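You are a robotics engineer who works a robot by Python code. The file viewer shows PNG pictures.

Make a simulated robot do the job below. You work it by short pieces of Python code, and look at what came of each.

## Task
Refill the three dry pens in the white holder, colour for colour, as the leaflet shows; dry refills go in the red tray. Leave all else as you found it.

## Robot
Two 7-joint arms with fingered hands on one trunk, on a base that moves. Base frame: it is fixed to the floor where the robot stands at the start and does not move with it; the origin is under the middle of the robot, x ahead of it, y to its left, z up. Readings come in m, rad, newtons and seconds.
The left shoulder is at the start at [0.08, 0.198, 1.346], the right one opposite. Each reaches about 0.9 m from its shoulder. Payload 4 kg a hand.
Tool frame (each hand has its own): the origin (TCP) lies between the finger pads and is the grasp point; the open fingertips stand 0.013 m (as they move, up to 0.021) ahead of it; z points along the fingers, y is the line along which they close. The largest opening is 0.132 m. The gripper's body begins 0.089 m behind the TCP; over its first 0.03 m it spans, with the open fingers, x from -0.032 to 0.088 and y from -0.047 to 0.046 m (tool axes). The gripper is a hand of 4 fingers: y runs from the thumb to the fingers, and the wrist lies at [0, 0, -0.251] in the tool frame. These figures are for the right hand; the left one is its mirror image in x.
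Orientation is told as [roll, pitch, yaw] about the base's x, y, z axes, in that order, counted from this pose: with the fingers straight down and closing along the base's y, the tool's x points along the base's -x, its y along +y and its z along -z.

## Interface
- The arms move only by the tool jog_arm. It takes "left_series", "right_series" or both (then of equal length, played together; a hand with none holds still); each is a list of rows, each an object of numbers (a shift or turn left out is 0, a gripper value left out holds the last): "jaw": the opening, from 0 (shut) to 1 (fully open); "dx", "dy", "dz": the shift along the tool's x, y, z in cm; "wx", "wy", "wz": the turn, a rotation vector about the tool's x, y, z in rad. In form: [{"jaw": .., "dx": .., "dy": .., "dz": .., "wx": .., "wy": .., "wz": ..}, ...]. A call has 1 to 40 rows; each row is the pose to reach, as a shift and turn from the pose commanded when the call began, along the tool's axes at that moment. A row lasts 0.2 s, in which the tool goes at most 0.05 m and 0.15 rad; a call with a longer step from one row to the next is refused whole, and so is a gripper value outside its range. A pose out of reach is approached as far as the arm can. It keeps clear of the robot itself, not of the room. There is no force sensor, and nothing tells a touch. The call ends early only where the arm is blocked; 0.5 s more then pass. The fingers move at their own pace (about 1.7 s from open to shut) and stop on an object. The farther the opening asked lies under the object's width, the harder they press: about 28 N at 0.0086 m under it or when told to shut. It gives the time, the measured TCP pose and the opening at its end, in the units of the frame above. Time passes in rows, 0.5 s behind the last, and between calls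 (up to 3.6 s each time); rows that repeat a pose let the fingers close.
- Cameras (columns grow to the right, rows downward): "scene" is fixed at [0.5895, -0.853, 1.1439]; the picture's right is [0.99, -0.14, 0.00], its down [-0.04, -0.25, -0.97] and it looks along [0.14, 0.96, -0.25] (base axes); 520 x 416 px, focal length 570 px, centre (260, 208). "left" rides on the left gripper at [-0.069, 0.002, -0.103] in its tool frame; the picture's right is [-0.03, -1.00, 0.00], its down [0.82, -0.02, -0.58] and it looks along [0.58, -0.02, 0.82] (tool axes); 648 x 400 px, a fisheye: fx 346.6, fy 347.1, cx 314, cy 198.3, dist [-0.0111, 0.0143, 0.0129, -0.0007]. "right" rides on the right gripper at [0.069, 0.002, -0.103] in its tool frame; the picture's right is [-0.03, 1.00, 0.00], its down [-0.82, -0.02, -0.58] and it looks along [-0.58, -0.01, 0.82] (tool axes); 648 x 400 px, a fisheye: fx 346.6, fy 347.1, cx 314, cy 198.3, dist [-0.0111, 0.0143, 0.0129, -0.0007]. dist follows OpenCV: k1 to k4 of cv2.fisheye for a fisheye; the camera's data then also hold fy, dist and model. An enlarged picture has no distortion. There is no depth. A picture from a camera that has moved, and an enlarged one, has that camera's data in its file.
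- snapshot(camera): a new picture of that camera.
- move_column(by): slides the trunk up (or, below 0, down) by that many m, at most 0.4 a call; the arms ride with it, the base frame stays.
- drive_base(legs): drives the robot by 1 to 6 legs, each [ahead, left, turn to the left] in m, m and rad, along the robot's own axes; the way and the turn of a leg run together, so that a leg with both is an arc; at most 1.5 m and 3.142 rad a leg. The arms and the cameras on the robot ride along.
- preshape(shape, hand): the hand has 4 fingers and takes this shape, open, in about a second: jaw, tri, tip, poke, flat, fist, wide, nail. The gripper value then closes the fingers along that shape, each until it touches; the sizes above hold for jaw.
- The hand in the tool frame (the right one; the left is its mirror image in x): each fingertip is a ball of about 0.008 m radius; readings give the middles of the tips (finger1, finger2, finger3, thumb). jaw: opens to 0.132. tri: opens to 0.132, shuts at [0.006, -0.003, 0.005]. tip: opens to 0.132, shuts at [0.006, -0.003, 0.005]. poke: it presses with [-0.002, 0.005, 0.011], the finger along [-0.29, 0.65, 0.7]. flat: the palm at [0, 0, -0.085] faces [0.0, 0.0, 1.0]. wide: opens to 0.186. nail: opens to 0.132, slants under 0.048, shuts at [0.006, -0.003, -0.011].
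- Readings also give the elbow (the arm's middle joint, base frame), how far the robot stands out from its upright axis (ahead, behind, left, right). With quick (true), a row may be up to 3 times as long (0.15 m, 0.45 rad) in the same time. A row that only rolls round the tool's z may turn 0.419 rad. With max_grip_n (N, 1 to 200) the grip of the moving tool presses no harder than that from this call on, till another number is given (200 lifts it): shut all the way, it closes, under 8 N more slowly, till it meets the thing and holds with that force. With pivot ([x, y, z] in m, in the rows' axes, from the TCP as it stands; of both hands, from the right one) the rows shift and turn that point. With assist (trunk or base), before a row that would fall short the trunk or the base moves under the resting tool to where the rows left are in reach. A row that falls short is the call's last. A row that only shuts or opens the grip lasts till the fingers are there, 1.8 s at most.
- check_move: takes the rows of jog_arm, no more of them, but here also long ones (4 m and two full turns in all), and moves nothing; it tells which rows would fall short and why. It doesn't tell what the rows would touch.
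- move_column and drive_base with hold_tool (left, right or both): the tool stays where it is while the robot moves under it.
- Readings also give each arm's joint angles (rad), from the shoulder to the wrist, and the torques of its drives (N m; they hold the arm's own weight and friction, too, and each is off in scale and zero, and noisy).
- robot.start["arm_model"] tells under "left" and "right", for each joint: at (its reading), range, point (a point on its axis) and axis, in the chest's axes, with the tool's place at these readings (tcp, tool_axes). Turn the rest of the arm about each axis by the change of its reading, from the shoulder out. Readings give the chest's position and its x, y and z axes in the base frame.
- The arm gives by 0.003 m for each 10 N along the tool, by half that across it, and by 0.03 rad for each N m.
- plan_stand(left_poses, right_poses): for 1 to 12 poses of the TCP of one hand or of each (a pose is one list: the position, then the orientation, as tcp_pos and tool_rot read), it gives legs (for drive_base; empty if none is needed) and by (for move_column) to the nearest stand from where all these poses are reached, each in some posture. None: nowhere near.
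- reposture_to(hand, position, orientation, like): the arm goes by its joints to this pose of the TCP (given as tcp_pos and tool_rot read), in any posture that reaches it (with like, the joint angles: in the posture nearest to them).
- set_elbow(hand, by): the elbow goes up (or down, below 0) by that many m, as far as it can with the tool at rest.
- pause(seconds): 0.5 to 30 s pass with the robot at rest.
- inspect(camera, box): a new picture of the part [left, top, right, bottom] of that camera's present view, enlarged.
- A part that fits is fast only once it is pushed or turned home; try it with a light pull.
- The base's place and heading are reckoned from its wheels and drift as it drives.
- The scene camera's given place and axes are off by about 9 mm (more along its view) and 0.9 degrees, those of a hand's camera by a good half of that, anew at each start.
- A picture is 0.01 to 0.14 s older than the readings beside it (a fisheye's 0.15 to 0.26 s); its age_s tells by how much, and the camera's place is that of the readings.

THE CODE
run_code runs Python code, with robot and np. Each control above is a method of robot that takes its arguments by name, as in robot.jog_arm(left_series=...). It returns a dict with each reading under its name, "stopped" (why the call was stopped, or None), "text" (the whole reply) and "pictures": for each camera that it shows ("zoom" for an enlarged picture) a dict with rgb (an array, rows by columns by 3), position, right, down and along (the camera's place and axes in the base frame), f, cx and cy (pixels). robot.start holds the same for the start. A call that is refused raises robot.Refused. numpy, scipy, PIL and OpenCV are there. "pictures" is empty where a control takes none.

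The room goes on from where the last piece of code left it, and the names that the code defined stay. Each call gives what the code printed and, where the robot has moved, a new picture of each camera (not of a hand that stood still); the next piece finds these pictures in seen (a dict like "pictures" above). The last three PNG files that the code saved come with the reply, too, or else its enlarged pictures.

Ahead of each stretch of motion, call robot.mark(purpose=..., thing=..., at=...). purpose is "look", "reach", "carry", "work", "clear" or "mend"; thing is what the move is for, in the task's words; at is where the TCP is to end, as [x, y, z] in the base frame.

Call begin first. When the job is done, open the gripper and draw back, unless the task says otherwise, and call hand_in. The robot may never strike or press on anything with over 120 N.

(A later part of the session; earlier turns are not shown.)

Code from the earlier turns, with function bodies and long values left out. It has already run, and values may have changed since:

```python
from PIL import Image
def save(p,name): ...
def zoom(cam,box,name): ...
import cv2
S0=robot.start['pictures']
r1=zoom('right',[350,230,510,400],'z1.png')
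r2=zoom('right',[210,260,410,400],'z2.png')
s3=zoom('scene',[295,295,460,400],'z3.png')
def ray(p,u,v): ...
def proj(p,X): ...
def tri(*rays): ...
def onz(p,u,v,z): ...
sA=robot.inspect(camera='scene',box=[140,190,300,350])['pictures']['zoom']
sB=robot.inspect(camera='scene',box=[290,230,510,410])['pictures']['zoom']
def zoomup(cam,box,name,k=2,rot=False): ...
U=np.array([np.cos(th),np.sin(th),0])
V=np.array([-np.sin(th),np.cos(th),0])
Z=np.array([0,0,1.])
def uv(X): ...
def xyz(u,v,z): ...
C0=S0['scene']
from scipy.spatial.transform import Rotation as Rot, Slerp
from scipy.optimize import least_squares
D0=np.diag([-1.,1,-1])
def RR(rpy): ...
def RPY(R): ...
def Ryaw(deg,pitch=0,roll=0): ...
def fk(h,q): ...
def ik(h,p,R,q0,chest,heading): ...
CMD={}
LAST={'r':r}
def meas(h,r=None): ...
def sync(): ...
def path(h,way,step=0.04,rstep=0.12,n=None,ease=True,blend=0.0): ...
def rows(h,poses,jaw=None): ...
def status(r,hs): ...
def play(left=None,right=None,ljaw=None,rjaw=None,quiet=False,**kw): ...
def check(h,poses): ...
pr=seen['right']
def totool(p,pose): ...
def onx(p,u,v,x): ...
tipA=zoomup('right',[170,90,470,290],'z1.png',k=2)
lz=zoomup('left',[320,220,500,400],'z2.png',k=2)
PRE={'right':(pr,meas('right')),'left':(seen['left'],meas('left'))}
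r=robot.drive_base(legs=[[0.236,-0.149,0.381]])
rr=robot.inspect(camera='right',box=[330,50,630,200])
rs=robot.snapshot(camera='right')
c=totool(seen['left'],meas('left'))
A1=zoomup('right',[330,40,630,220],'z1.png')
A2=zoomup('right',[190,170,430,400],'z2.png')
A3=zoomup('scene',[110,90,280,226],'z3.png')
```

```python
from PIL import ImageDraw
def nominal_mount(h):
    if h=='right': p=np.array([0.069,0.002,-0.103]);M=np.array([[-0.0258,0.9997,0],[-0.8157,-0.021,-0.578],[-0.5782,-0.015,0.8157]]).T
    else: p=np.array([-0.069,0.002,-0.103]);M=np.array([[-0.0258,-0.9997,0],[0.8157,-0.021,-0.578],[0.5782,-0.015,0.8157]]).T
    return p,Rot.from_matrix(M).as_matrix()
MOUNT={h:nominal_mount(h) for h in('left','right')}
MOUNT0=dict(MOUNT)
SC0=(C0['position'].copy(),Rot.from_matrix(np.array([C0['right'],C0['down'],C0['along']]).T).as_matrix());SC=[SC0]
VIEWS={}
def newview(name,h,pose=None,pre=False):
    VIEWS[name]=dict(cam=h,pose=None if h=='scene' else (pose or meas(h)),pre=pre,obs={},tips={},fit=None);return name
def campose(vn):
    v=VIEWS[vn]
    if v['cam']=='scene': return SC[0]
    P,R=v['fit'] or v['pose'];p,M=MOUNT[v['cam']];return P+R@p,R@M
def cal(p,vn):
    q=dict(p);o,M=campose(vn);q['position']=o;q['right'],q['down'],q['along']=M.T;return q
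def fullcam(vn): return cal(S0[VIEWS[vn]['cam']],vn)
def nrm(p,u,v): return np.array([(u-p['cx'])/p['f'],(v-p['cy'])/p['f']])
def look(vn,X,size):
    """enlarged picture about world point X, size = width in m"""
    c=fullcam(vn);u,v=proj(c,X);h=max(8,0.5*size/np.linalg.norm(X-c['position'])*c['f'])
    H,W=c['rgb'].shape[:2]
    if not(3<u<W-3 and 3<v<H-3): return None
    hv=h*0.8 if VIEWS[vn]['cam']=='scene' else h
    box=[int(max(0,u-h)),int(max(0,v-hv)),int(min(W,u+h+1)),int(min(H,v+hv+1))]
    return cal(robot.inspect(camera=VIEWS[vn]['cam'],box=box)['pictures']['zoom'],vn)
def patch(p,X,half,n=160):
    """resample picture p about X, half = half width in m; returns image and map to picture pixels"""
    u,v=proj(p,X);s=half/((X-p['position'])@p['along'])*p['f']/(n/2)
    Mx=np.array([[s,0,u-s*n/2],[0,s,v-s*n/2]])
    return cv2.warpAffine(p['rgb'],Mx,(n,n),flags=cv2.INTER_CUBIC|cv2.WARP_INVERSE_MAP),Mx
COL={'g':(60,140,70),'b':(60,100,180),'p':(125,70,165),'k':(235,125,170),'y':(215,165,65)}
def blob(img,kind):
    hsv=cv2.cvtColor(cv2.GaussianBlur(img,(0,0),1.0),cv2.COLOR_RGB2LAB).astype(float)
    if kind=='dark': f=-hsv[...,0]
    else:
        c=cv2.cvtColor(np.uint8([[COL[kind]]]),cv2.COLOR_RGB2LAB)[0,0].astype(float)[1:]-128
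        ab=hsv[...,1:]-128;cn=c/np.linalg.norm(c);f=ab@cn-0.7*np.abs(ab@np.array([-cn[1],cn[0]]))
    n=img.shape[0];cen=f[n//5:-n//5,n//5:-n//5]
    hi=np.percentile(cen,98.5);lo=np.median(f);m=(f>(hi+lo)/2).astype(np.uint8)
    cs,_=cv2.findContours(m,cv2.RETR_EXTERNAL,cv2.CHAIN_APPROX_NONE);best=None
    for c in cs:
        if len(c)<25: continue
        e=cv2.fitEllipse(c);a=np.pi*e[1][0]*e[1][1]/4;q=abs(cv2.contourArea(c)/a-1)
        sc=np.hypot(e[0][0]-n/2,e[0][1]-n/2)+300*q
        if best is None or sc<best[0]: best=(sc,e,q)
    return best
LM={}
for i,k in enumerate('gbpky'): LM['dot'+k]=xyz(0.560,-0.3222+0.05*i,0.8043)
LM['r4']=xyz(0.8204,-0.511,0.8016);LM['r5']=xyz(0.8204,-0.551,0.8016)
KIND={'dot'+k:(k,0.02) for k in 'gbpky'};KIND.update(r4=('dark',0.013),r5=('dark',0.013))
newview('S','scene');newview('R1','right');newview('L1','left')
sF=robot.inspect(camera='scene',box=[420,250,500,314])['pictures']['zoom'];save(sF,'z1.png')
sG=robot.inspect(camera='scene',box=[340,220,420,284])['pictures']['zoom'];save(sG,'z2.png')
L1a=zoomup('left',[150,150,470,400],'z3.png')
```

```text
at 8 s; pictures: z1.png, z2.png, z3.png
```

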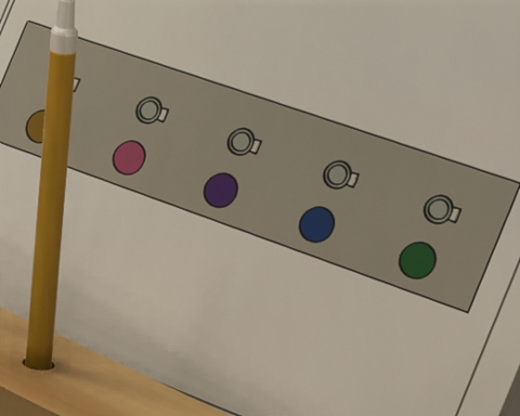

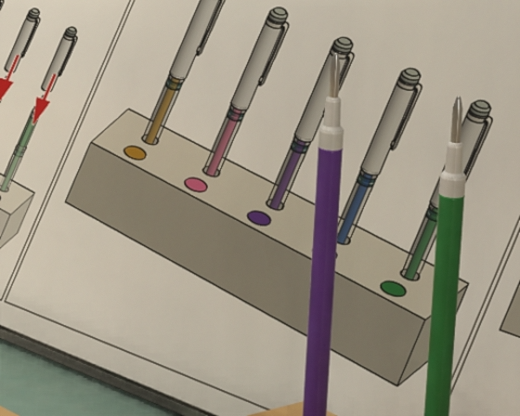

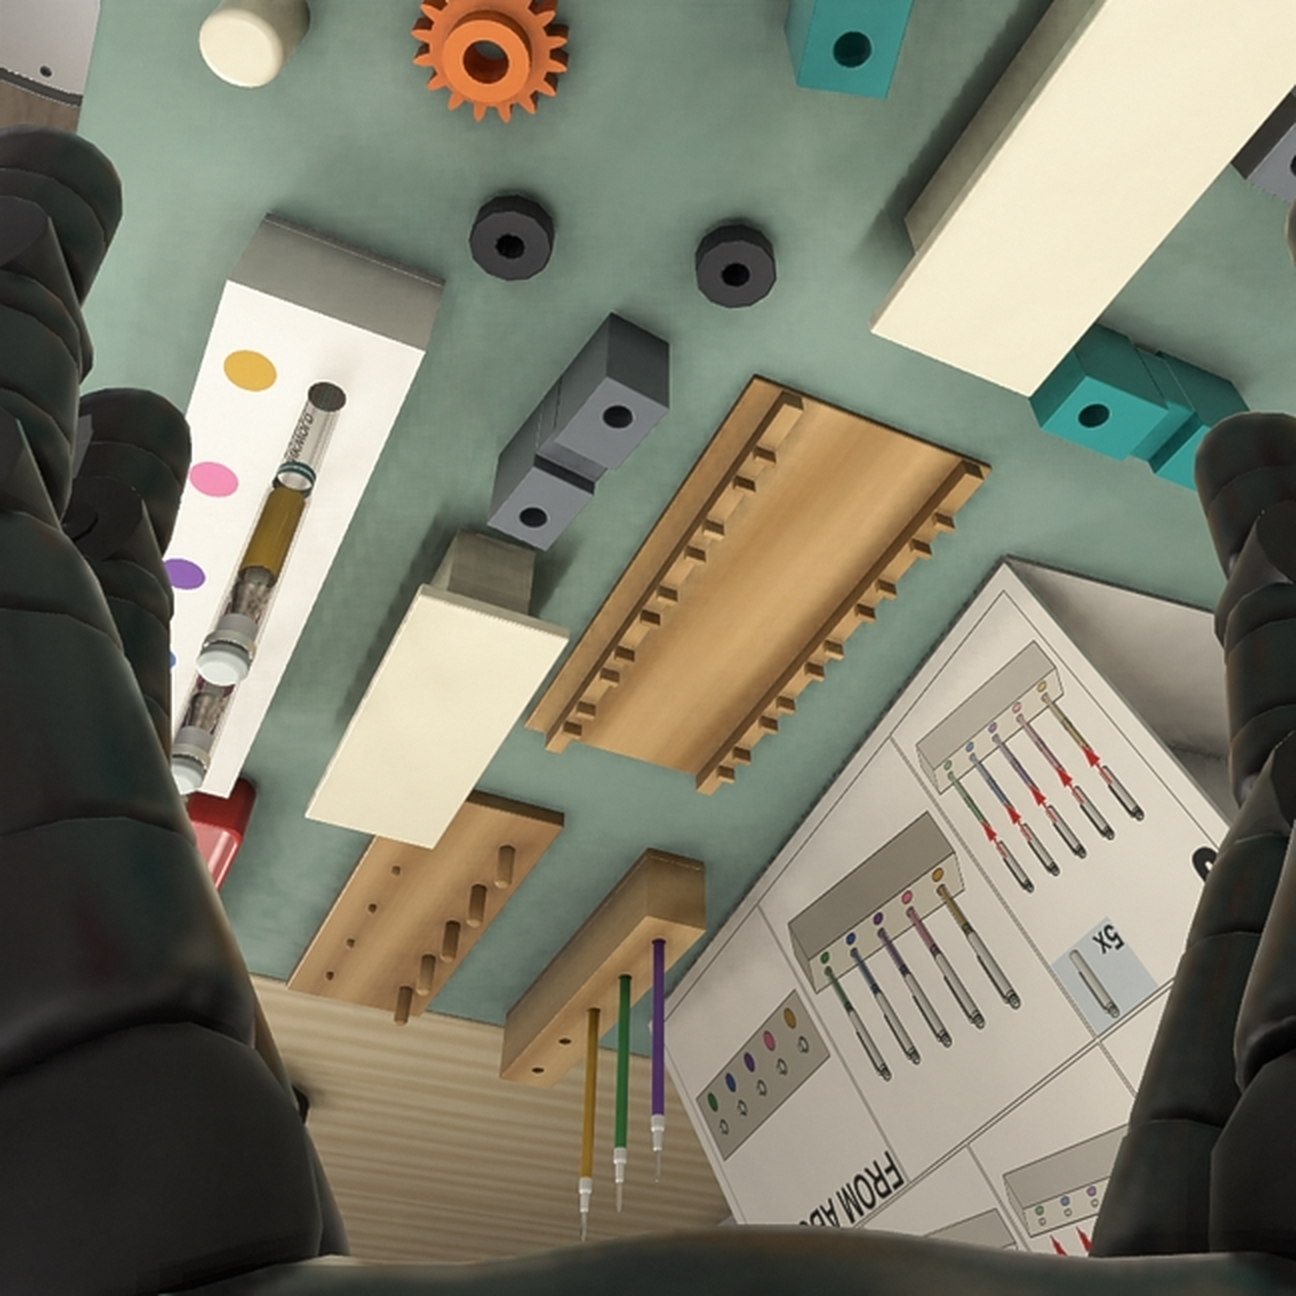

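```python
def addobs(vn,p,d,k=2,px=1.2):
    for n,(u,v) in d.items(): VIEWS[vn]['obs'][n]=(nrm(p,u/k,v/k),px/(k*p['f']))
def addtips(vn,p,d,h,tips,pose=None,k=2,px=3):
    for i,(u,v) in d.items(): VIEWS[vn]['tips'][(h,i,len(VIEWS[vn]['tips']))]=(nrm(p,u/k,v/k),px/(k*p['f']),np.array(tips[i]),pose)
addobs('R1',A1,dict(dotg=(143,620),dotb=(306,614),dotp=(470,607.5),dotk=(635,601.5),doty=(801.5,595.5),holep=(449,685),holek=(608,679),holey=(767,673),topp=(638,837),topk=(854,829),topy=(1075,822),cFR=(46,577),cFL=(925,544),cBR=(44,761),cFRb=(37,547),gr1=(594,878),gr2=(731,891),teal=(1119,893),gear=(1053,657),w2=(806,892)))
addobs('R1',A2,dict(pin1=(645,167),pin2=(489,172),peg1=(653,332),rp=(663.5,577),rg=(525,581),ry=(387,584),tp=(662,902),tg=(495,905),ty=(328,908),FAg=(316.5,816),FAb=(399.5,809.5),FAk=(567,796.5),Bg=(816,752.5),Bb=(898.5,756),Bp=(982.5,759.5),Bk=(1067,763),By=(1153,766)))
addobs('L1',L1a,dict(doty=(250,370),dotk=(214,479),holey=(327,396),topy=(223,667),cFL=(229,282),cBL=(423,352),gr2=(618,416),gr1=(534,517),teal=(852,48),gear=(486,62),w2=(735,274),r4=(565,1041.5),r5=(538,1070),rp=(659,941),rg=(626,976),ry=(595,1010),FAg=(712.5,1102),FAb=(731,1082.5),FAp=(750,1062),FAk=(769.5,1041),Bg=(825.5,958),Bb=(851.5,938.5),Bp=(879,918),Bk=(908,897),By=(938,875),peg1=(503,884),peg5=(401,1021)))
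addobs('S',sF,dict(FAk=(129,157.5),FAp=(220.5,190),FAb=(317,224),FAg=(417.5,260),ry=(39,365)),k=1,px=1)
addobs('S',sG,dict(By=(134.5,152.5),Bk=(196,184.5),Bp=(259,218),Bg=(393,288.5),tp=(335,52),tg=(458.5,96)),k=1,px=1)
addobs('S',sA,dict(dotg=(253,297),dotb=(215.5,266.5),dotp=(181.5,239),dotk=(150.5,213.5),doty=(121.5,190),holeg=(290.5,288.5),holeb=(252,259),holep=(217,232),holek=(185,207),holey=(155,184),topg=(289.5,115),topb=(249.5,93),topp=(214,73.5),topk=(180.5,54),topy=(150,37),cFR=(254.5,323),cBR=(350,298),cFRb=(256,389),cFL=(87,181),gear=(106,164)),k=1,px=1)
addobs('S',sB,dict(rp=(233,133),rg=(274.5,153),r4=(369,199),r5=(422,225),ty=(331,28)),k=1,px=1)
addobs('S',s3,dict(peg1=(161.5,72),peg5=(409,213),pin1=(87.5,119),pin2=(140,154),pin5=(327.5,274)),k=1,px=1)
newview('R0','right',meas('right',robot.start),pre=True);newview('L0','left',PRE['left'][1],pre=True)
addobs('R0',r1,dict(dotg=(125.5,187),dotb=(233,159),dotp=(345.5,130),holeg=(139,217),holeb=(244,190),holep=(353,162),topg=(188,434),topb=(316.5,407),cFR=(56,184),cBR=(92,257),cFRb=(46,121)),k=1,px=1)
addobs('R0',r2,dict(rp=(550,452),rg=(490,463.5),ry=(433,475),r4=(376.5,486),r5=(322,496.5),tp=(581,632),peg1=(510,373),peg5=(272,425),pin1=(486,314),pin5=(244,368),FAb=(467.5,556.5),FAk=(539.5,541)),k=1,px=1)
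addobs('L0',lz,dict(doty=(320,251.5),dotk=(277,411),dotp=(239.5,550),dotb=(206,672),dotg=(177,781),holey=(435,258),holek=(385,416),holep=(340,555),holeb=(301,676),holeg=(266,784),topy=(560,726),topk=(485,887),topp=(422,1020),topb=(369,1133),topg=(324,1232),cFL=(277,139),cBL=(579,158),cFR=(111,837),gr2=(762,347),peg1=(747,888),peg5=(600,1123)),px=1.8)
TR=r['right_fingertips'];TL=r['left_fingertips']
addtips('R1',tipA,{0:(877,457),3:(378,465),1:(838,792),2:(424,800)},'right',TR,px=6)
addtips('S',A3,{0:(542,555),1:(698,538),3:(623,597),2:(790,585)},'right',TR,pose='R1',px=5)
def BA(verbose=True):
    global MOUNT
    cnt={}
    for vn,v in VIEWS.items():
        for n in v['obs']: cnt.setdefault(n,[]).append(vn)
    names=[n for n in cnt if len(cnt[n])>1]
    for n in names:
        if n not in LM:
            rs=[]
            for vn in cnt[n]:
                o,M=campose(vn);d=M@np.r_[VIEWS[vn]['obs'][n][0],1];rs.append((o,d/np.linalg.norm(d)))
            LM[n]=tri(*rs)[0]
    hv=[vn for vn,v in VIEWS.items() if v['cam']!='scene'];idx={n:i for i,n in enumerate(names)}
    D={vn:(np.array([idx[n] for n in v['obs'] if n in idx],int),np.array([o[0] for n,o in v['obs'].items() if n in idx]).reshape(-1,2),np.array([o[1] for n,o in v['obs'].items() if n in idx])) for vn,v in VIEWS.items()}
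    sig=np.r_[[.004]*3,[.008]*3,[.004]*3,[.008]*3,[.015]*3,[.03]*3,[.01,.01,.0007,.0015,.0015,.02],np.tile([.0003]*3+[.0012]*3,len(hv))]
    def unpack(x):
        E=lambda w:Rot.from_rotvec(w).as_matrix()
        mo={h:(MOUNT0[h][0]+x[i:i+3],E(x[i+3:i+6])@MOUNT0[h][1]) for h,i in(('right',0),('left',6))}
        sc=(SC0[0]+x[12:15],E(x[15:18])@SC0[1]);po={}
        for j,vn in enumerate(hv):
            P,R=VIEWS[vn]['pose'];e=x[24+6*j:30+6*j];P=P+e[:3];R=E(e[3:])@R
            if VIEWS[vn]['pre']: P=E(x[21:24])@P+x[18:21];R=E(x[21:24])@R
            po[vn]=(P,R)
        return mo,sc,po,x[len(sig):].reshape(-1,3)
    def f(x,rep=False):
        mo,sc,po,L=unpack(x);res=[x[:len(sig)]/sig]
        for vn,v in VIEWS.items():
            if v['cam']=='scene': o,M=sc
            else: P,R=po[vn];o=P+R@mo[v['cam']][0];M=R@mo[v['cam']][1]
            ii,ob,sg=D[vn]
            if len(ii):
                c=(L[ii]-o)@M;e=(c[:,:2]/c[:,2:]-ob)/sg[:,None];res.append(e.ravel())
                if rep: print(vn,len(ii),'rms',np.sqrt((e**2).mean()).round(2),'bad',[(names[i],(ee*s*cc[2]*1e3).round(1)) for i,ee,s,cc in zip(ii,e,sg,c) if np.abs(ee).max()>3])
            for key,(ob1,s,t,pv) in v['tips'].items():
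                P,R=po[pv or vn];c=(P+R@t-o)@M;e=(c[:2]/c[2]-ob1);res.append(e/np.hypot(s,0.0004/c[2]))
                if rep and verbose>1: print('  tip',vn,key,(e*c[2]*1e3).round(2))
        return np.concatenate(res)
    x0=np.r_[np.zeros(len(sig)),np.array([LM[n] for n in names]).ravel()]
    k=min(len(BA.x),len(sig));x0[:k]=BA.x[:k]
    s=least_squares(f,x0,loss='soft_l1',f_scale=2.5,x_scale=0.001,max_nfev=40)
    BA.x=s.x[:len(sig)];mo,sc,po,L=unpack(s.x);MOUNT.update(mo);SC[0]=sc
    for vn in hv: VIEWS[vn]['fit']=po[vn]
    for n,X in zip(names,L): LM[n]=X
    if verbose:
        f(s.x,True);sd=np.sqrt(np.diag(np.linalg.inv(s.jac.T@s.jac)))
        for n,i in(('right',0),('left',6),('scene',12),('pre',18)): print(n,(s.x[i:i+6]*1e3).round(1),'sd',(sd[i:i+6]*1e3).round(1))
        for j,vn in enumerate(hv): print(vn,(s.x[24+6*j:30+6*j]*1e3).round(1))
BA.x=np.zeros(0)
BA(2)
for n in LM: print(n,uv(LM[n]))
```

```text
S 41 rms 0.43 bad []
  tip S ('right', 0, 0) [0.22 0.75]
  tip S ('right', 1, 1) [0.32 0.58]
  tip S ('right', 3, 2) [ 1.4 -1.3]
  tip S ('right', 2, 3) [ 0.29 -1.45]
R1 37 rms 0.45 bad []
  tip R1 ('right', 0, 0) [ 0.03 -0.34]
  tip R1 ('right', 3, 1) [-0.58  0.54]
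  tip R1 ('right', 1, 2) [ 1.02 -0.76]
  tip R1 ('right', 2, 3) [ 0.03 -0.88]
L1 27 rms 2.07 bad [('gr2', array([-4.3,  3.6]))]
R0 23 rms 0.49 bad []
L0 21 rms 16.01 bad [('gr2', array([ 21. , -30.3]))]
right [-0.8 -1.4  4.3  2.7  2.5 -2.5] sd [0.7 0.6 0.9 3.8 3.5 4.6]
left [-4.6  6.2 -1.3 -1.2 -1.1  5.2] sd [3.2 2.8 2.  3.7 3.6 4.6]
scene [ -8.1   1.7   1.4  -0.2   0.9 -17. ] sd [3.4 5.  3.1 3.9 3.3 4.7]
pre [ 2.   3.6 -0.2 -0.6 -0.2 -7. ] sd [2.4 2.  0.6 1.3 1.2 1.4]
R1 [-0.1  0.3 -0.2  0.2  1.1  1. ]
L1 [ 0.1 -0.3  0.2 -1.  -0.8 -0.5]
R0 [ 0.  -0.3  0.1 -0.5 -0.9 -1.1]
L0 [-0.   0.3 -0.2  1.2  0.4  0.4]
dotg [ 0.5613 -0.3256  0.8037]
dotb [ 0.5619 -0.2761  0.8036]
dotp [ 0.5624 -0.2267  0.8035]
dotk [ 0.5628 -0.1775  0.8035]
doty [ 0.5633 -0.1281  0.8035]
r4 [ 0.8207 -0.516   0.7993]
r5 [ 0.8202 -0.5552  0.7993]
FAk [ 0.8985 -0.4307  0.817 ]
FAp [ 0.9007 -0.4565  0.817 ]
FAb [ 0.903  -0.4825  0.817 ]
FAg [ 0.905  -0.5084  0.8171]
ry [ 0.8215 -0.4766  0.7988]
By [ 0.8856 -0.2571  0.8206]
Bk [ 0.8867 -0.2815  0.8181]
Bp [ 0.8874 -0.306   0.8157]
Bg [ 0.8886 -0.3551  0.8111]
tp [ 0.8219 -0.3974  0.8958]
tg [ 0.822  -0.4366  0.8956]
holeg [ 0.5848 -0.3257  0.8035]
holeb [ 0.5854 -0.2762  0.8033]
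holep [ 0.5862 -0.2271  0.8032]
holek [ 0.5867 -0.1774  0.8033]
holey [ 0.5869 -0.1282  0.8035]
topg [ 0.5852 -0.3257  0.9048]
topb [ 0.5855 -0.2765  0.9044]
topp [ 0.5859 -0.2265  0.9047]
topk [ 0.5864 -0.1775  0.9046]
topy [ 0.587  -0.1277  0.9042]
cFR [ 0.5474 -0.3549  0.8033]
cBR [ 0.606  -0.3555  0.8039]
cFRb [ 0.5474 -0.3551  0.7647]
cFL [ 0.5501 -0.0988  0.8033]
gear [ 0.5949 -0.0158  0.7813]
rp [ 0.8223 -0.3977  0.7988]
rg [ 0.8219 -0.4371  0.7989]
ty [ 0.8215 -0.4759  0.8956]
peg1 [ 0.74   -0.3964  0.7891]
peg5 [ 0.7387 -0.5537  0.7895]
pin1 [ 0.6969 -0.3962  0.7757]
pin2 [ 0.6968 -0.4355  0.775 ]
pin5 [ 0.6958 -0.5534  0.775 ]
gr1 [ 0.6639 -0.1541  0.7992]
gr2 [ 0.6689 -0.1051  0.8022]
teal [0.6763 0.0358 0.8029]
w2 [ 0.6888 -0.0511  0.7765]
Bb [ 0.8881 -0.3306  0.8133]
cBL [ 0.6081 -0.0979  0.805 ]
at 8 s; pictures: none, as the robot has not moved
```

```python
o=VIEWS['L0']['obs'];o['gr1']=o.pop('gr2');BA(0)
PIN={'right':np.array([0.018,0,0.0055]),'left':np.array([-0.018,0,0.0055])}
def ori(h,al,tau,roll=0):
    R=Rot.from_euler('z',al,degrees=True).as_matrix()@Rot.from_euler('y',-tau,degrees=True).as_matrix()@Rot.from_euler('x',roll,degrees=True).as_matrix()
    return R@D0 if h=='right' else R@np.diag([-1.,-1,1])@D0
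def pp_(h,X,R): return (np.array(X)-R@PIN[h],R)
def pinch(h,pose=None):
    P,R=pose or CMD[h];return P+R@PIN[h]
def fingers(h,pose,g):
    P,R=pose;out=[];s=g/0.026
    for x in(.018,-.018):
        for sg in(1,-1):
            pts=np.array([[x,sg*(g/2+.008),.0055],[x,sg*(.024+.011*s),-.0155],[x,sg*(.040+.007*s),-.048],[x,sg*.035,-.09]])
            for a,b,ra,rb in zip(pts[:-1],pts[1:],(.008,.011,.012),(.0095,.012,.012)):
                for t in np.linspace(0,1,8): out.append(np.r_[P+R@(a+(b-a)*t),ra+(rb-ra)*t])
    return np.array(out)
def clearance(h,pose,g,skip):
    F=fingers(h,pose,g);best=1
    for k in 'gbpky':
        if k==skip: continue
        T=LM['top'+k]
        for c,rad,zt in((T,.0062,T[2]),(T-V*.008,.003,T[2]-.006)):
            dh=np.maximum(np.linalg.norm(F[:,:2]-c[:2],axis=1)-rad,0);dz=np.maximum(F[:,2]-zt,0)
            best=min(best,(np.hypot(dh,dz)-F[:,3]).min())
    return round(best*1e3,1)
T=LM['topp']
for nm,h,al,tau,dz,gs in(('cap','right',105,20,-.011,(.026,.012,0)),('cap','right',111,20,-.011,(.026,.012,0)),('cap','right',111,25,-.011,(.026,.012,0)),('refill','right',38,12,-.019,(.014,0)),('refill','right',44,12,-.019,(.014,0)),('cone','left',3,15,-.019,(.018,0)),('cone','left',-3,15,-.019,(.018,0))):
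    print(nm,al,tau,[clearance(h,pp_(h,T+Z*dz,ori(h,al,tau)),g,'p') for g in gs])
RCAP=ori('right',110,22)
tgt=pp_('right',LM['topg']+Z*0.03,RCAP)
pth=path('right',[tgt],rstep=0.14);print(len(pth));check('right',pth)
```

```text
cap 105 20 [np.float64(7.6), np.float64(3.3), np.float64(0.9)]
cap 111 20 [np.float64(11.8), np.float64(6.5), np.float64(2.7)]
cap 111 25 [np.float64(12.9), np.float64(8.0), np.float64(4.8)]
refill 38 12 [np.float64(2.7), np.float64(7.1)]
refill 44 12 [np.float64(4.1), np.float64(7.9)]
cone 3 15 [np.float64(-0.6), np.float64(4.6)]
cone -3 15 [np.float64(1.2), np.float64(5.3)]
15
every row is in reach
right fingertips at the last pose, as now bent (base frame): [[0.642, -0.094, 0.935], [0.631, -0.063, 0.949], [0.67, -0.048, 0.949], [0.682, -0.08, 0.936]]
at 8 s; pictures: scene
```

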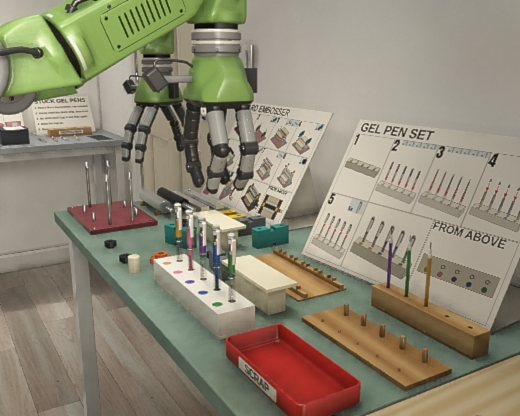

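```python
def mark(purpose,thing,P): robot.mark(purpose=purpose,thing=thing,at=[round(float(x),4) for x in P])
mark('reach','cap of the green pen',tgt[0])
r=play(right=pth)
```

```text
right t 11.5 uvz [ 0.5858 -0.309   0.9482] err mm(uvz) [0.1 2.1 1.6] rot err [0.002 0.004 0.004] gap 0.0245
  tips [[0.0179, 0.0211, 0.0062], [-0.0182, 0.0213, 0.006], [-0.0181, -0.0212, 0.0059], [0.0179, -0.0217, 0.0046]] 
  q [0.033, -0.756, 1.353, 1.344, 2.58, 2.487, -0.859] chest [0.258, -0.0999, 1.3437]
at 12 s; pictures: scene, right
```

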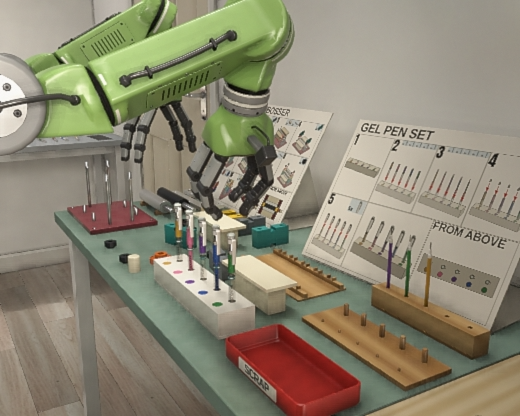

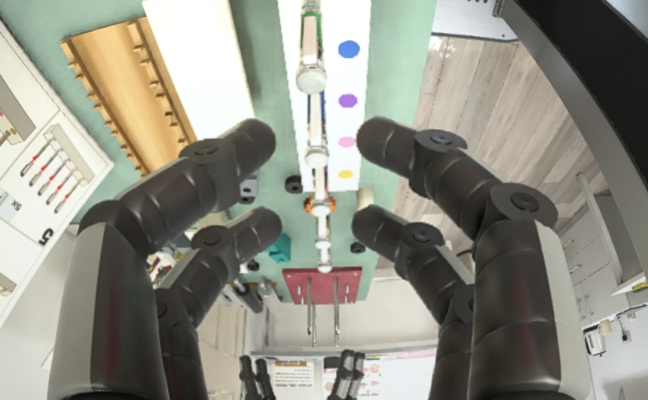

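```python
CMD['right']=meas('right')
newview('R2','right')
def draw(p,name,k=2,pts={},balls=[],lines=[],circ=[]):
    im=Image.fromarray(p['rgb']);im=im.resize((im.width*k,im.height*k),Image.LANCZOS);d=ImageDraw.Draw(im)
    for n,X in pts.items():
        if (X-p['position'])@p['along']<0.02: continue
        u,v=proj(p,X)*k
        if 0<u<im.width and 0<v<im.height:
            d.line([u-6,v,u+6,v],fill='red');d.line([u,v-6,u,v+6],fill='red');d.text((u+8,v-14),n,fill='red')
    for X in balls:
        w=X-p['position'];L=np.linalg.norm(w);w=w/L;a=np.cross(w,Z);a/=np.linalg.norm(a);b=np.cross(w,a);rb=0.008/np.sqrt(1-(0.008/L)**2)
        for t in np.linspace(0,2*np.pi,40):
            u,v=proj(p,X+rb*(a*np.cos(t)+b*np.sin(t)))*k;d.ellipse([u-1,v-1,u+1,v+1],fill='cyan')
    for X,rad in circ:
        for t in np.linspace(0,2*np.pi,30):
            u,v=proj(p,X+rad*(U*np.cos(t)+V*np.sin(t)))*k;d.ellipse([u-1,v-1,u+1,v+1],fill='magenta')
    for A,B in lines:
        for t in np.linspace(0,1,40):
            u,v=proj(p,A+(B-A)*t)*k;d.ellipse([u-1,v-1,u+1,v+1],fill='yellow')
    im.save(name)
def tipsw(h,vn=None):
    P,R=(VIEWS[vn]['fit'] or VIEWS[vn]['pose']) if vn else meas(h)
    return [P+R@np.array(t) for t in LAST['r'][h+'_fingertips']]
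def zc(vn,box): return cal(robot.inspect(camera=VIEWS[vn]['cam'],box=[int(b) for b in box])['pictures']['zoom'],vn)
B1=zc('R2',[210,20,440,280]);draw(B1,'z1.png',pts=LM,balls=tipsw('right'))
B2=zc('S',[185,175,272,260]);draw(B2,'z2.png',pts=LM,balls=tipsw('right'))
B3=zc('R2',[10,10,260,260]);draw(B3,'z3.png',pts=LM)
```

```text
at 12 s; pictures: z1.png, z2.png, z3.png
```

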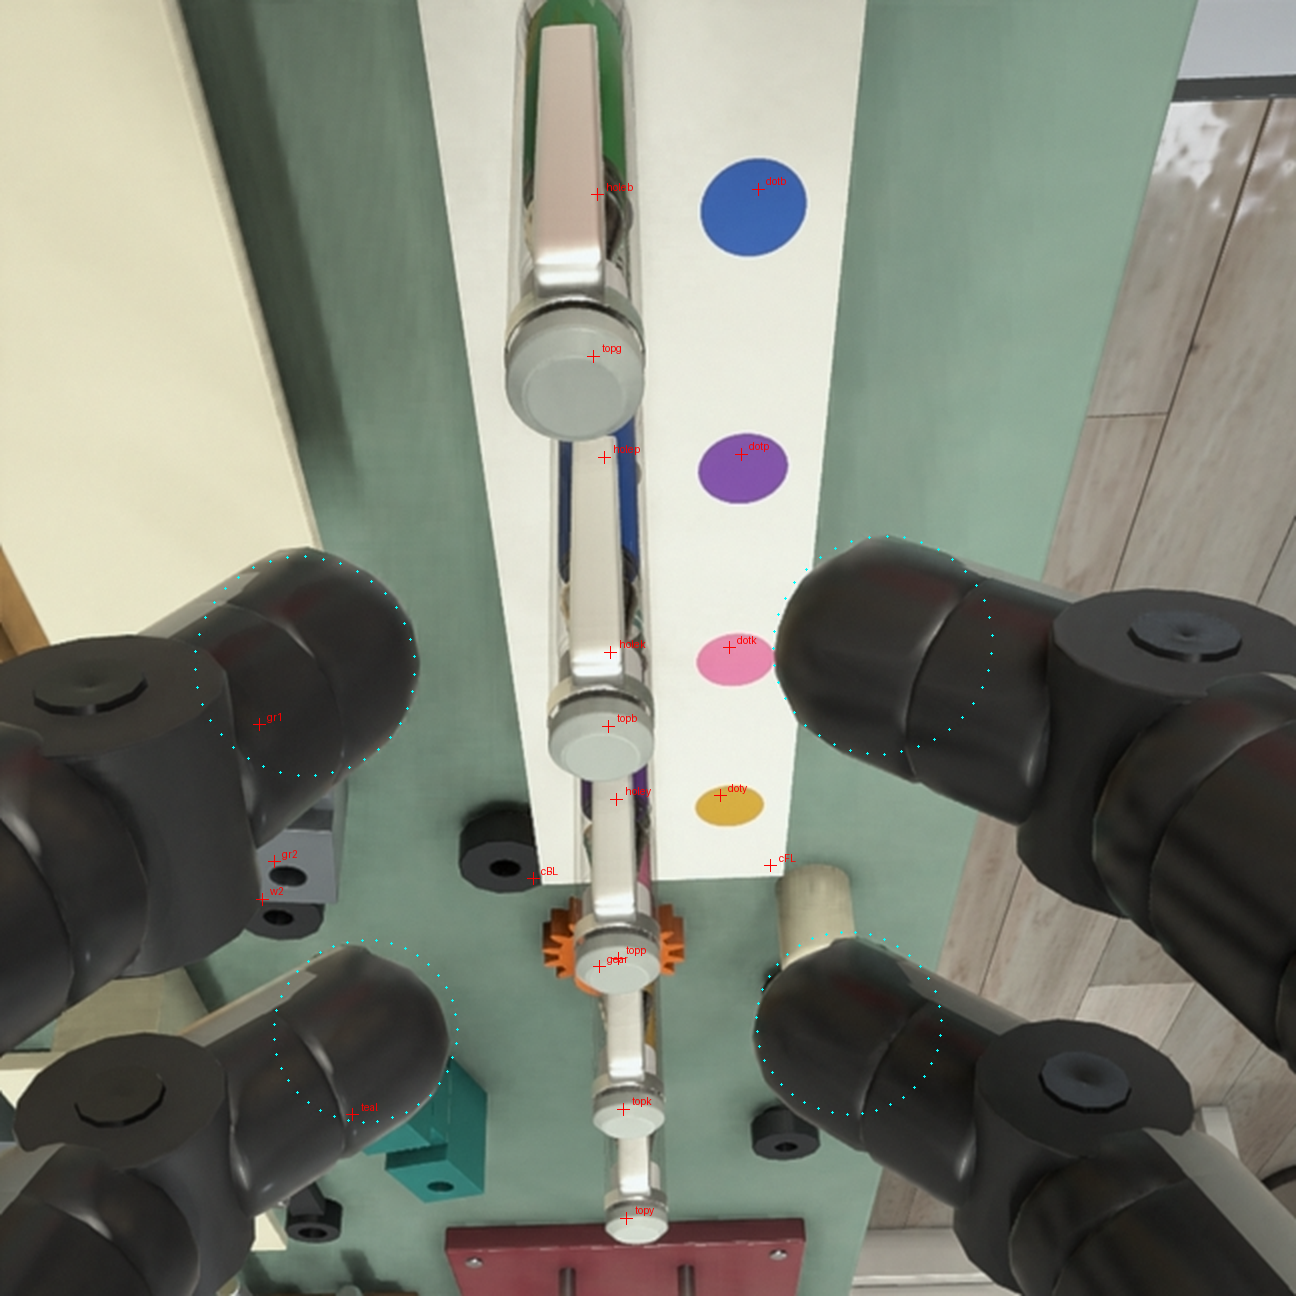

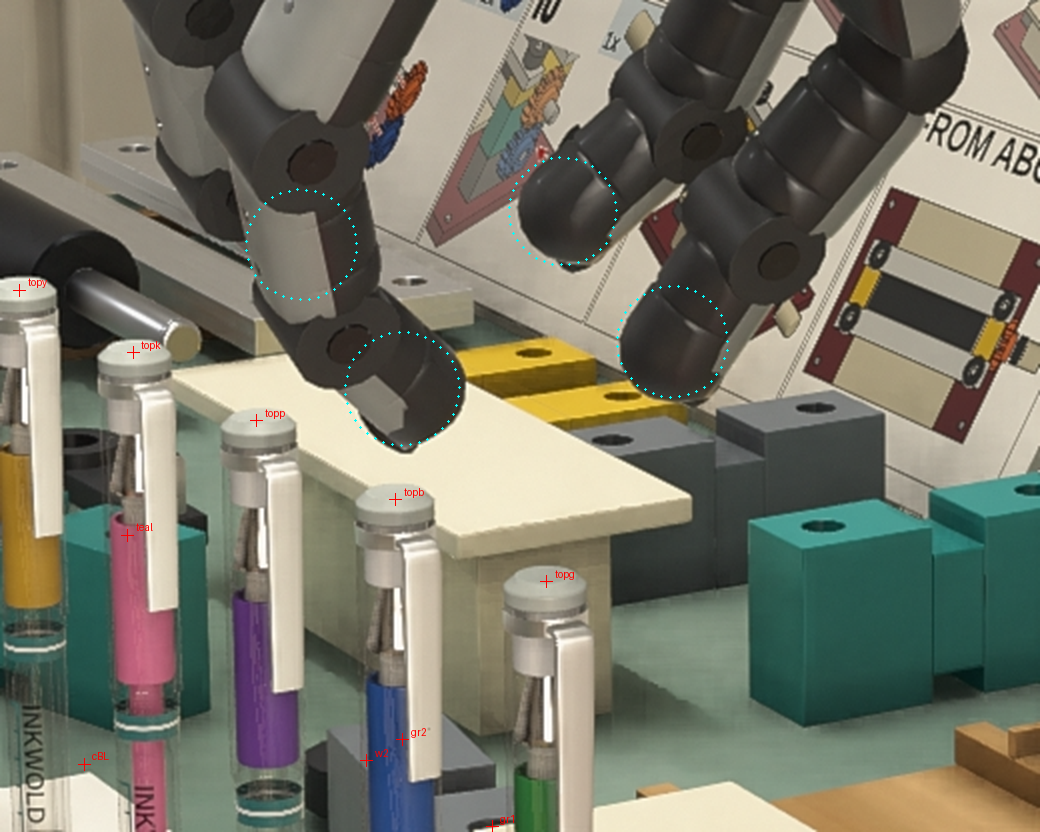

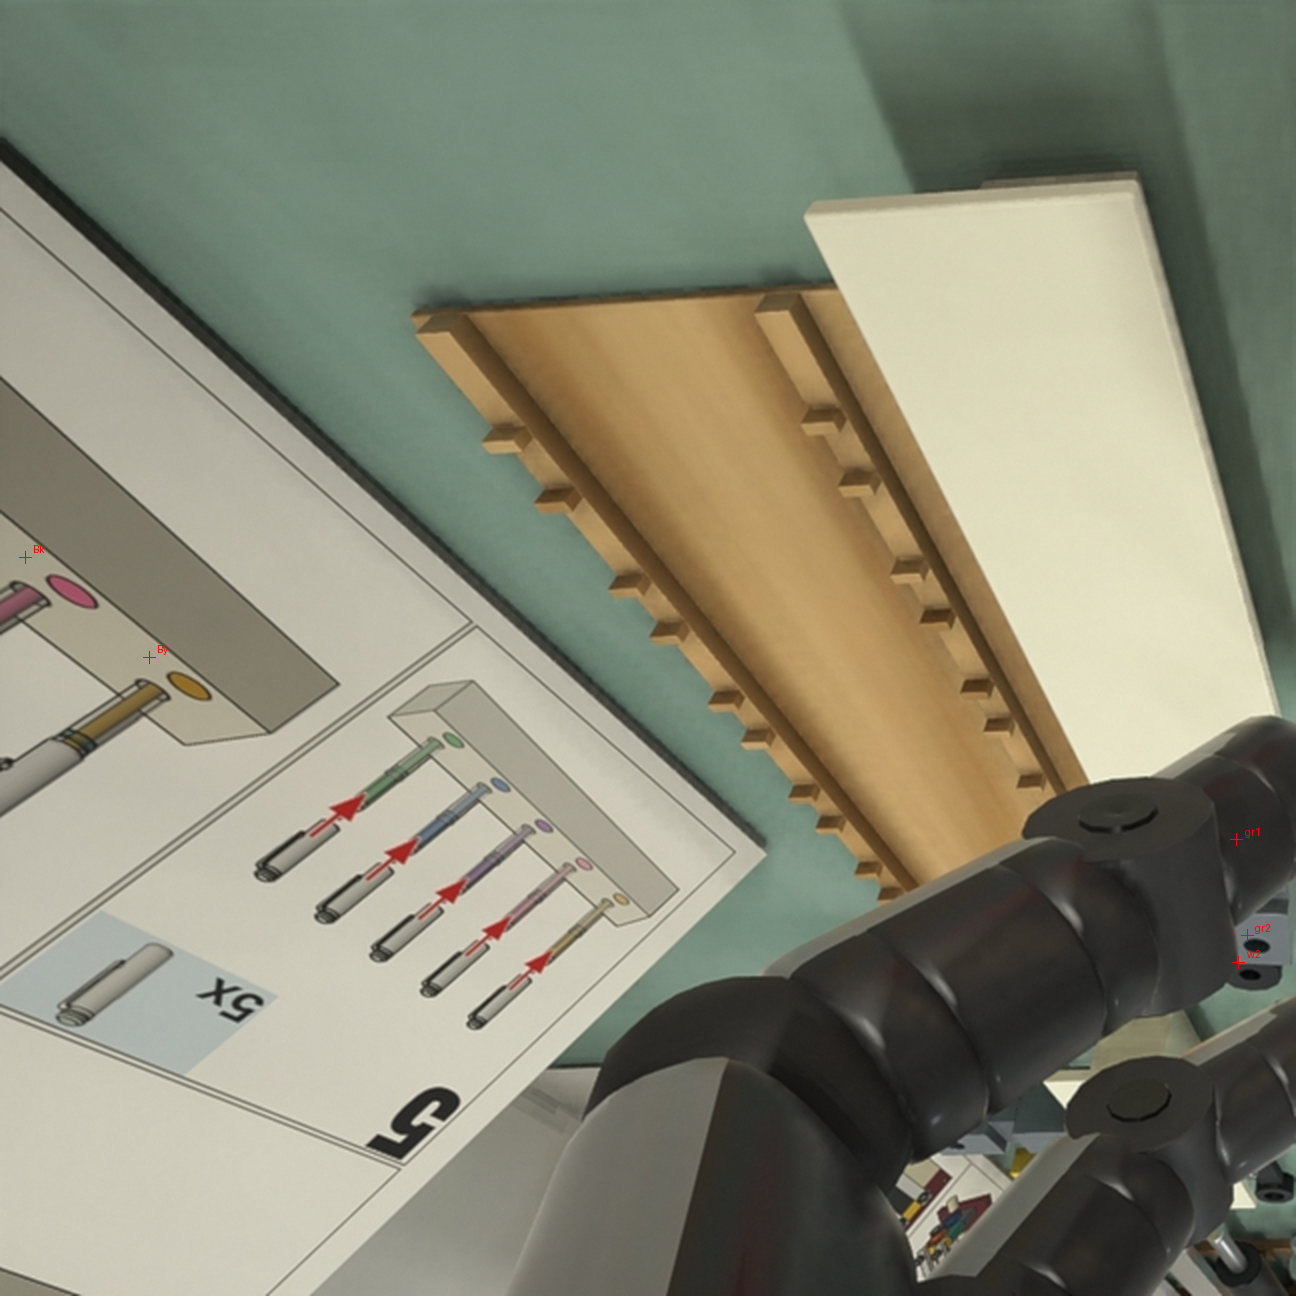

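```python
addobs('R2',B1,dict(dotb=(753.5,208.5),dotp=(743,469.5),dotk=(735.5,660),doty=(729.5,806.5),topg=(574,397),topb=(601.5,754),topp=(617,973),topk=(629,1122),topy=(637,1230),cFL=(785,877),cBL=(542,884),gr2=(288,876),w2=(278,917),teal=(440,1186),w1=(505,868)),px=1.5)
addobs('R2',B3,dict(Bk=(72,591.5),By=(189,686)),px=1.5)
addobs('L1',L1a,dict(w1=(510,245)))
TR=r['right_fingertips']
addtips('R2',B1,{0:(884,646),3:(309,666),1:(846,1030),2:(359,1035)},'right',TR,px=4)
VIEWS['R1']['tips']={}
addtips('S',B2,{0:(406,389),3:(675,343),2:(572,211)},'right',TR,pose='R2',px=3)
addobs('S',B2,dict(topg=(546,577),topb=(395.5,494),topp=(258,418),topk=(134,349),topy=(21,286)),px=2)
BA(2)
for n in ['dotg','dotb','dotp','dotk','doty','holeg','holep','holey','topg','topb','topp','topk','topy','peg1','peg5','rp','rg','ry','r5','cFRb']: print(n,uv(LM[n]))
```

```text
S 41 rms 0.37 bad []
  tip S ('right', 0, 0) [0.72 0.52]
  tip S ('right', 1, 1) [0.71 0.27]
  tip S ('right', 3, 2) [ 1.75 -1.57]
  tip S ('right', 2, 3) [ 0.54 -1.79]
  tip S ('right', 0, 4) [-0.24  0.27]
  tip S ('right', 3, 5) [0.12 0.25]
  tip S ('right', 2, 6) [-0.28  0.52]
R1 37 rms 0.67 bad [('teal', array([ 1.7, -0.3]))]
L1 28 rms 0.49 bad []
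R0 23 rms 0.68 bad []
L0 21 rms 0.38 bad []
R2 17 rms 9.92 bad [('teal', array([-21.9, -17.6]))]
  tip R2 ('right', 0, 0) [-0.99  0.26]
  tip R2 ('right', 3, 1) [-0.71  0.29]
  tip R2 ('right', 1, 2) [-0.65 -0.52]
  tip R2 ('right', 2, 3) [ 0.05 -0.29]
right [-0.7 -1.1  3.7  0.3  5.6 -4.5] sd [0.4 0.5 0.6 1.6 1.5 3.8]
left [-9.8  4.7 -2.  -4.4 -2.6  1.6] sd [2.3 1.8 1.1 2.2 2.  3.9]
scene [ -4.3  -1.3   1.1   1.1   3.  -11.5] sd [2.9 3.7 1.6 1.8 1.5 4. ]
pre [-0.1  0.2  0.5 -2.3 -0.4 -5.2] sd [1.7 1.9 0.6 1.4 1.  1.5]
R1 [ 0.2  0.6 -0.   2.5  0.5  4.6]
L1 [-0.1 -0.   0.2 -0.5 -1.2  0. ]
R0 [-0.  -0.   0.3 -0.5 -1.   0.1]
L0 [ 0.   0.  -0.2  0.9  1.  -0. ]
R2 [ -0.1  -0.6  -0.3  -1.1  -0.6 -14.2]
dotg [ 0.5613 -0.3234  0.8025]
dotb [ 0.5617 -0.2736  0.8022]
dotp [ 0.5619 -0.2238  0.8023]
dotk [ 0.5621 -0.1741  0.8022]
doty [ 0.5623 -0.1242  0.8023]
holeg [ 0.585  -0.3234  0.8022]
holep [ 0.5859 -0.2239  0.802 ]
holey [ 0.5861 -0.1241  0.8024]
topg [ 0.5859 -0.3228  0.9044]
topb [ 0.5859 -0.2733  0.9042]
topp [ 0.5861 -0.2235  0.9041]
topk [ 0.5862 -0.174   0.9041]
topy [ 0.5866 -0.1236  0.9038]
peg1 [ 0.7415 -0.3937  0.7873]
peg5 [ 0.7409 -0.552   0.7875]
rp [ 0.8243 -0.3945  0.7969]
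rg [ 0.8241 -0.4341  0.7969]
ry [ 0.8239 -0.4738  0.7967]
r5 [ 0.8229 -0.553   0.7972]
cFRb [ 0.5474 -0.353   0.7631]
at 12 s; pictures: none, as the robot has not moved
```

```python
del VIEWS['R2']['obs']['teal']
import inspect as _i
def BA(verbose=True,only=None):
    cnt={}
    VS={vn:v for vn,v in VIEWS.items() if v.get('use',True)}
    for vn,v in VS.items():
        for n in v['obs']: cnt.setdefault(n,[]).append(vn)
    names=[n for n in cnt if len(cnt[n])>1]
    for n in names:
        if n not in LM:
            rs=[]
            for vn in cnt[n]:
                o,M=campose(vn);d=M@np.r_[VIEWS[vn]['obs'][n][0],1];rs.append((o,d/np.linalg.norm(d)))
            LM[n]=tri(*rs)[0]
    hv=[vn for vn,v in VS.items() if v['cam']!='scene'];idx={n:i for i,n in enumerate(names)}
    D={vn:(np.array([idx[n] for n in v['obs'] if n in idx],int),np.array([o[0] for n,o in v['obs'].items() if n in idx]).reshape(-1,2),np.array([o[1] for n,o in v['obs'].items() if n in idx])) for vn,v in VS.items()}
    sig=np.r_[[.004]*3,[.008]*3,[.004]*3,[.008]*3,[.015]*3,[.03]*3,[.01,.01,.0007,.0015,.0015,.02],np.tile([.001]*3+[.005,.005,.008],len(hv))]
    E=lambda w:Rot.from_rotvec(w).as_matrix()
    def unpack(x):
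        mo={h:(MOUNT0[h][0]+x[i:i+3],E(x[i+3:i+6])@MOUNT0[h][1]) for h,i in(('right',0),('left',6))}
        sc=(SC0[0]+x[12:15],E(x[15:18])@SC0[1]);po={}
        for j,vn in enumerate(hv):
            P,R=VIEWS[vn]['pose'];e=x[24+6*j:30+6*j];P=P+e[:3];R=E(e[3:])@R
            if VIEWS[vn]['pre']: P=E(x[21:24])@P+x[18:21];R=E(x[21:24])@R
            po[vn]=(P,R)
        return mo,sc,po,x[len(sig):].reshape(-1,3)
    lev=[[idx[n] for n in g if n in idx] for g in([a+k for a in('dot','hole') for k in 'gbpky'],['rp','rg','ry','r4','r5'],['top'+k for k in 'gbpky'])]
    ver=[(idx[a],idx[b]) for a,b in [('hole'+k,'top'+k) for k in 'gbpky']+[('r'+k,'t'+k) for k in 'pgy']]
    def f(x,rep=False):
        mo,sc,po,L=unpack(x);res=[x[:len(sig)]/sig]
        for g in lev: res.append((L[g,2]-L[g,2].mean())/0.0002)
        for a,b in ver: res.append((L[a,:2]-L[b,:2])/0.0004)
        for vn,v in VS.items():
            if v['cam']=='scene': o,M=sc
            else: P,R=po[vn];o=P+R@mo[v['cam']][0];M=R@mo[v['cam']][1]
            ii,ob,sg=D[vn]
            if len(ii):
                c=(L[ii]-o)@M;e=(c[:,:2]/c[:,2:]-ob)/sg[:,None];res.append(e.ravel())
                if rep: print(vn,len(ii),'rms',np.sqrt((e**2).mean()).round(2),'bad',[(names[i],(ee*s*cc[2]*1e3).round(1)) for i,ee,s,cc in zip(ii,e,sg,c) if np.abs(ee).max()>3])
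            for key,(ob1,s,t,pv) in v['tips'].items():
                P,R=po[pv or vn];c=(P+R@t-o)@M;e=(c[:2]/c[2]-ob1);res.append(e/np.hypot(s,0.0004/c[2]))
                if rep and verbose>1: print('  tip',vn,key,(e*c[2]*1e3).round(2))
        return np.concatenate(res)
    x0=np.r_[np.zeros(len(sig)),np.array([LM[n] for n in names]).ravel()]
    x0[:24]=BX[0]
    for j,vn in enumerate(hv): x0[24+6*j:30+6*j]=VIEWS[vn].get('e',np.zeros(6))
    s=least_squares(f,x0,loss='soft_l1',f_scale=2.5,x_scale=0.001,max_nfev=30)
    BX[0]=s.x[:24];mo,sc,po,L=unpack(s.x);MOUNT.update(mo);SC[0]=sc
    for j,vn in enumerate(hv): VIEWS[vn]['fit']=po[vn];VIEWS[vn]['e']=s.x[24+6*j:30+6*j]
    for n,X in zip(names,L): LM[n]=X
    if verbose:
        f(s.x,True);sd=np.sqrt(np.diag(np.linalg.inv(s.jac.T@s.jac)))
        for n,i in(('right',0),('left',6),('scene',12),('pre',18)): print(n,(s.x[i:i+6]*1e3).round(1),'sd',(sd[i:i+6]*1e3).round(1))
        for j,vn in enumerate(hv): print(vn,(s.x[24+6*j:30+6*j]*1e3).round(1))
BX=[np.zeros(24)]
VIEWS['S']['tips']={k:v for k,v in VIEWS['S']['tips'].items() if k[2] not in(2,3)}
BA(2)
for n in ['dotg','dotb','dotp','dotk','doty','holeg','holep','holey','topg','topb','topp','topk','topy','peg1','peg5','rp','rg','ry','r5','cFRb']: print(n,uv(LM[n]))
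print('pinch',uv(pinch('right',VIEWS['R2']['fit'])),'cmd',uv(pinch('right')))
draw(cal(B1,'R2'),'z1.png',pts=LM,balls=tipsw('right','R2'));draw(cal(B2,'S'),'z2.png',pts=LM,balls=tipsw('right','R2'))
```

```text
S 41 rms 0.39 bad []
  tip S ('right', 0, 0) [ 0.38 -0.58]
  tip S ('right', 1, 1) [ 0.51 -0.74]
  tip S ('right', 0, 4) [-0.42  0.25]
  tip S ('right', 3, 5) [0.17 0.17]
  tip S ('right', 2, 6) [-0.38  0.32]
R1 37 rms 0.46 bad []
L1 28 rms 0.45 bad []
R0 23 rms 0.53 bad []
L0 21 rms 0.33 bad []
R2 16 rms 0.51 bad []
  tip R2 ('right', 0, 0) [-0.35  0.15]
  tip R2 ('right', 3, 1) [-0.7   0.24]
  tip R2 ('right', 1, 2) [ 0.   -0.26]
  tip R2 ('right', 2, 3) [ 0.19 -0.01]
right [-1.3 -1.3  5.3  1.5  3.1 -2.9] sd [0.5 0.6 0.7 3.  3.  4.7]
left [-7.1  4.5 -1.5 -1.3 -3.   2.8] sd [3.1 2.5 1.3 3.6 3.5 5.6]
scene [ -5.4   2.6  -2.6   3.2   0.2 -13.4] sd [4.  4.7 1.8 1.6 1.7 5.2]
pre [ 0.5  2.1  0.2 -0.7 -0.1 -4.4] sd [2.4 2.9 0.6 1.4 1.3 4. ]
R1 [ 0.4  1.3 -0.3  4.2  1.3  5.4]
L1 [-0.5  0.2  0.7 -0.  -0.7 -0.6]
R0 [-0.   0.1  1.1  0.4  0.2  0.9]
L0 [ 0.  -0.1 -0.6  0.7  0.7 -1.1]
R2 [  0.1  -1.6  -0.8   0.7  -3.6 -14.4]
dotg [ 0.5625 -0.3234  0.8022]
dotb [ 0.5628 -0.2738  0.8022]
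dotp [ 0.5631 -0.2243  0.8022]
dotk [ 0.5634 -0.1748  0.8022]
doty [ 0.5637 -0.1252  0.8023]
holeg [ 0.5861 -0.3233  0.8022]
holep [ 0.5869 -0.2244  0.8022]
holey [ 0.5874 -0.1251  0.8023]
topg [ 0.5863 -0.3231  0.9038]
topb [ 0.5865 -0.2738  0.9037]
topp [ 0.5868 -0.2243  0.9037]
topk [ 0.5871 -0.1749  0.9037]
topy [ 0.5875 -0.125   0.9036]
peg1 [ 0.7416 -0.3934  0.7877]
peg5 [ 0.7407 -0.5509  0.7877]
rp [ 0.8238 -0.3943  0.7975]
rg [ 0.8237 -0.4337  0.7974]
ry [ 0.8234 -0.4732  0.7973]
r5 [ 0.8224 -0.5521  0.7975]
cFRb [ 0.5487 -0.3529  0.7631]
pinch [ 0.5848 -0.3251  0.9356] cmd [ 0.5854 -0.3236  0.9363]
at 12 s; pictures: z1.png, z2.png
```

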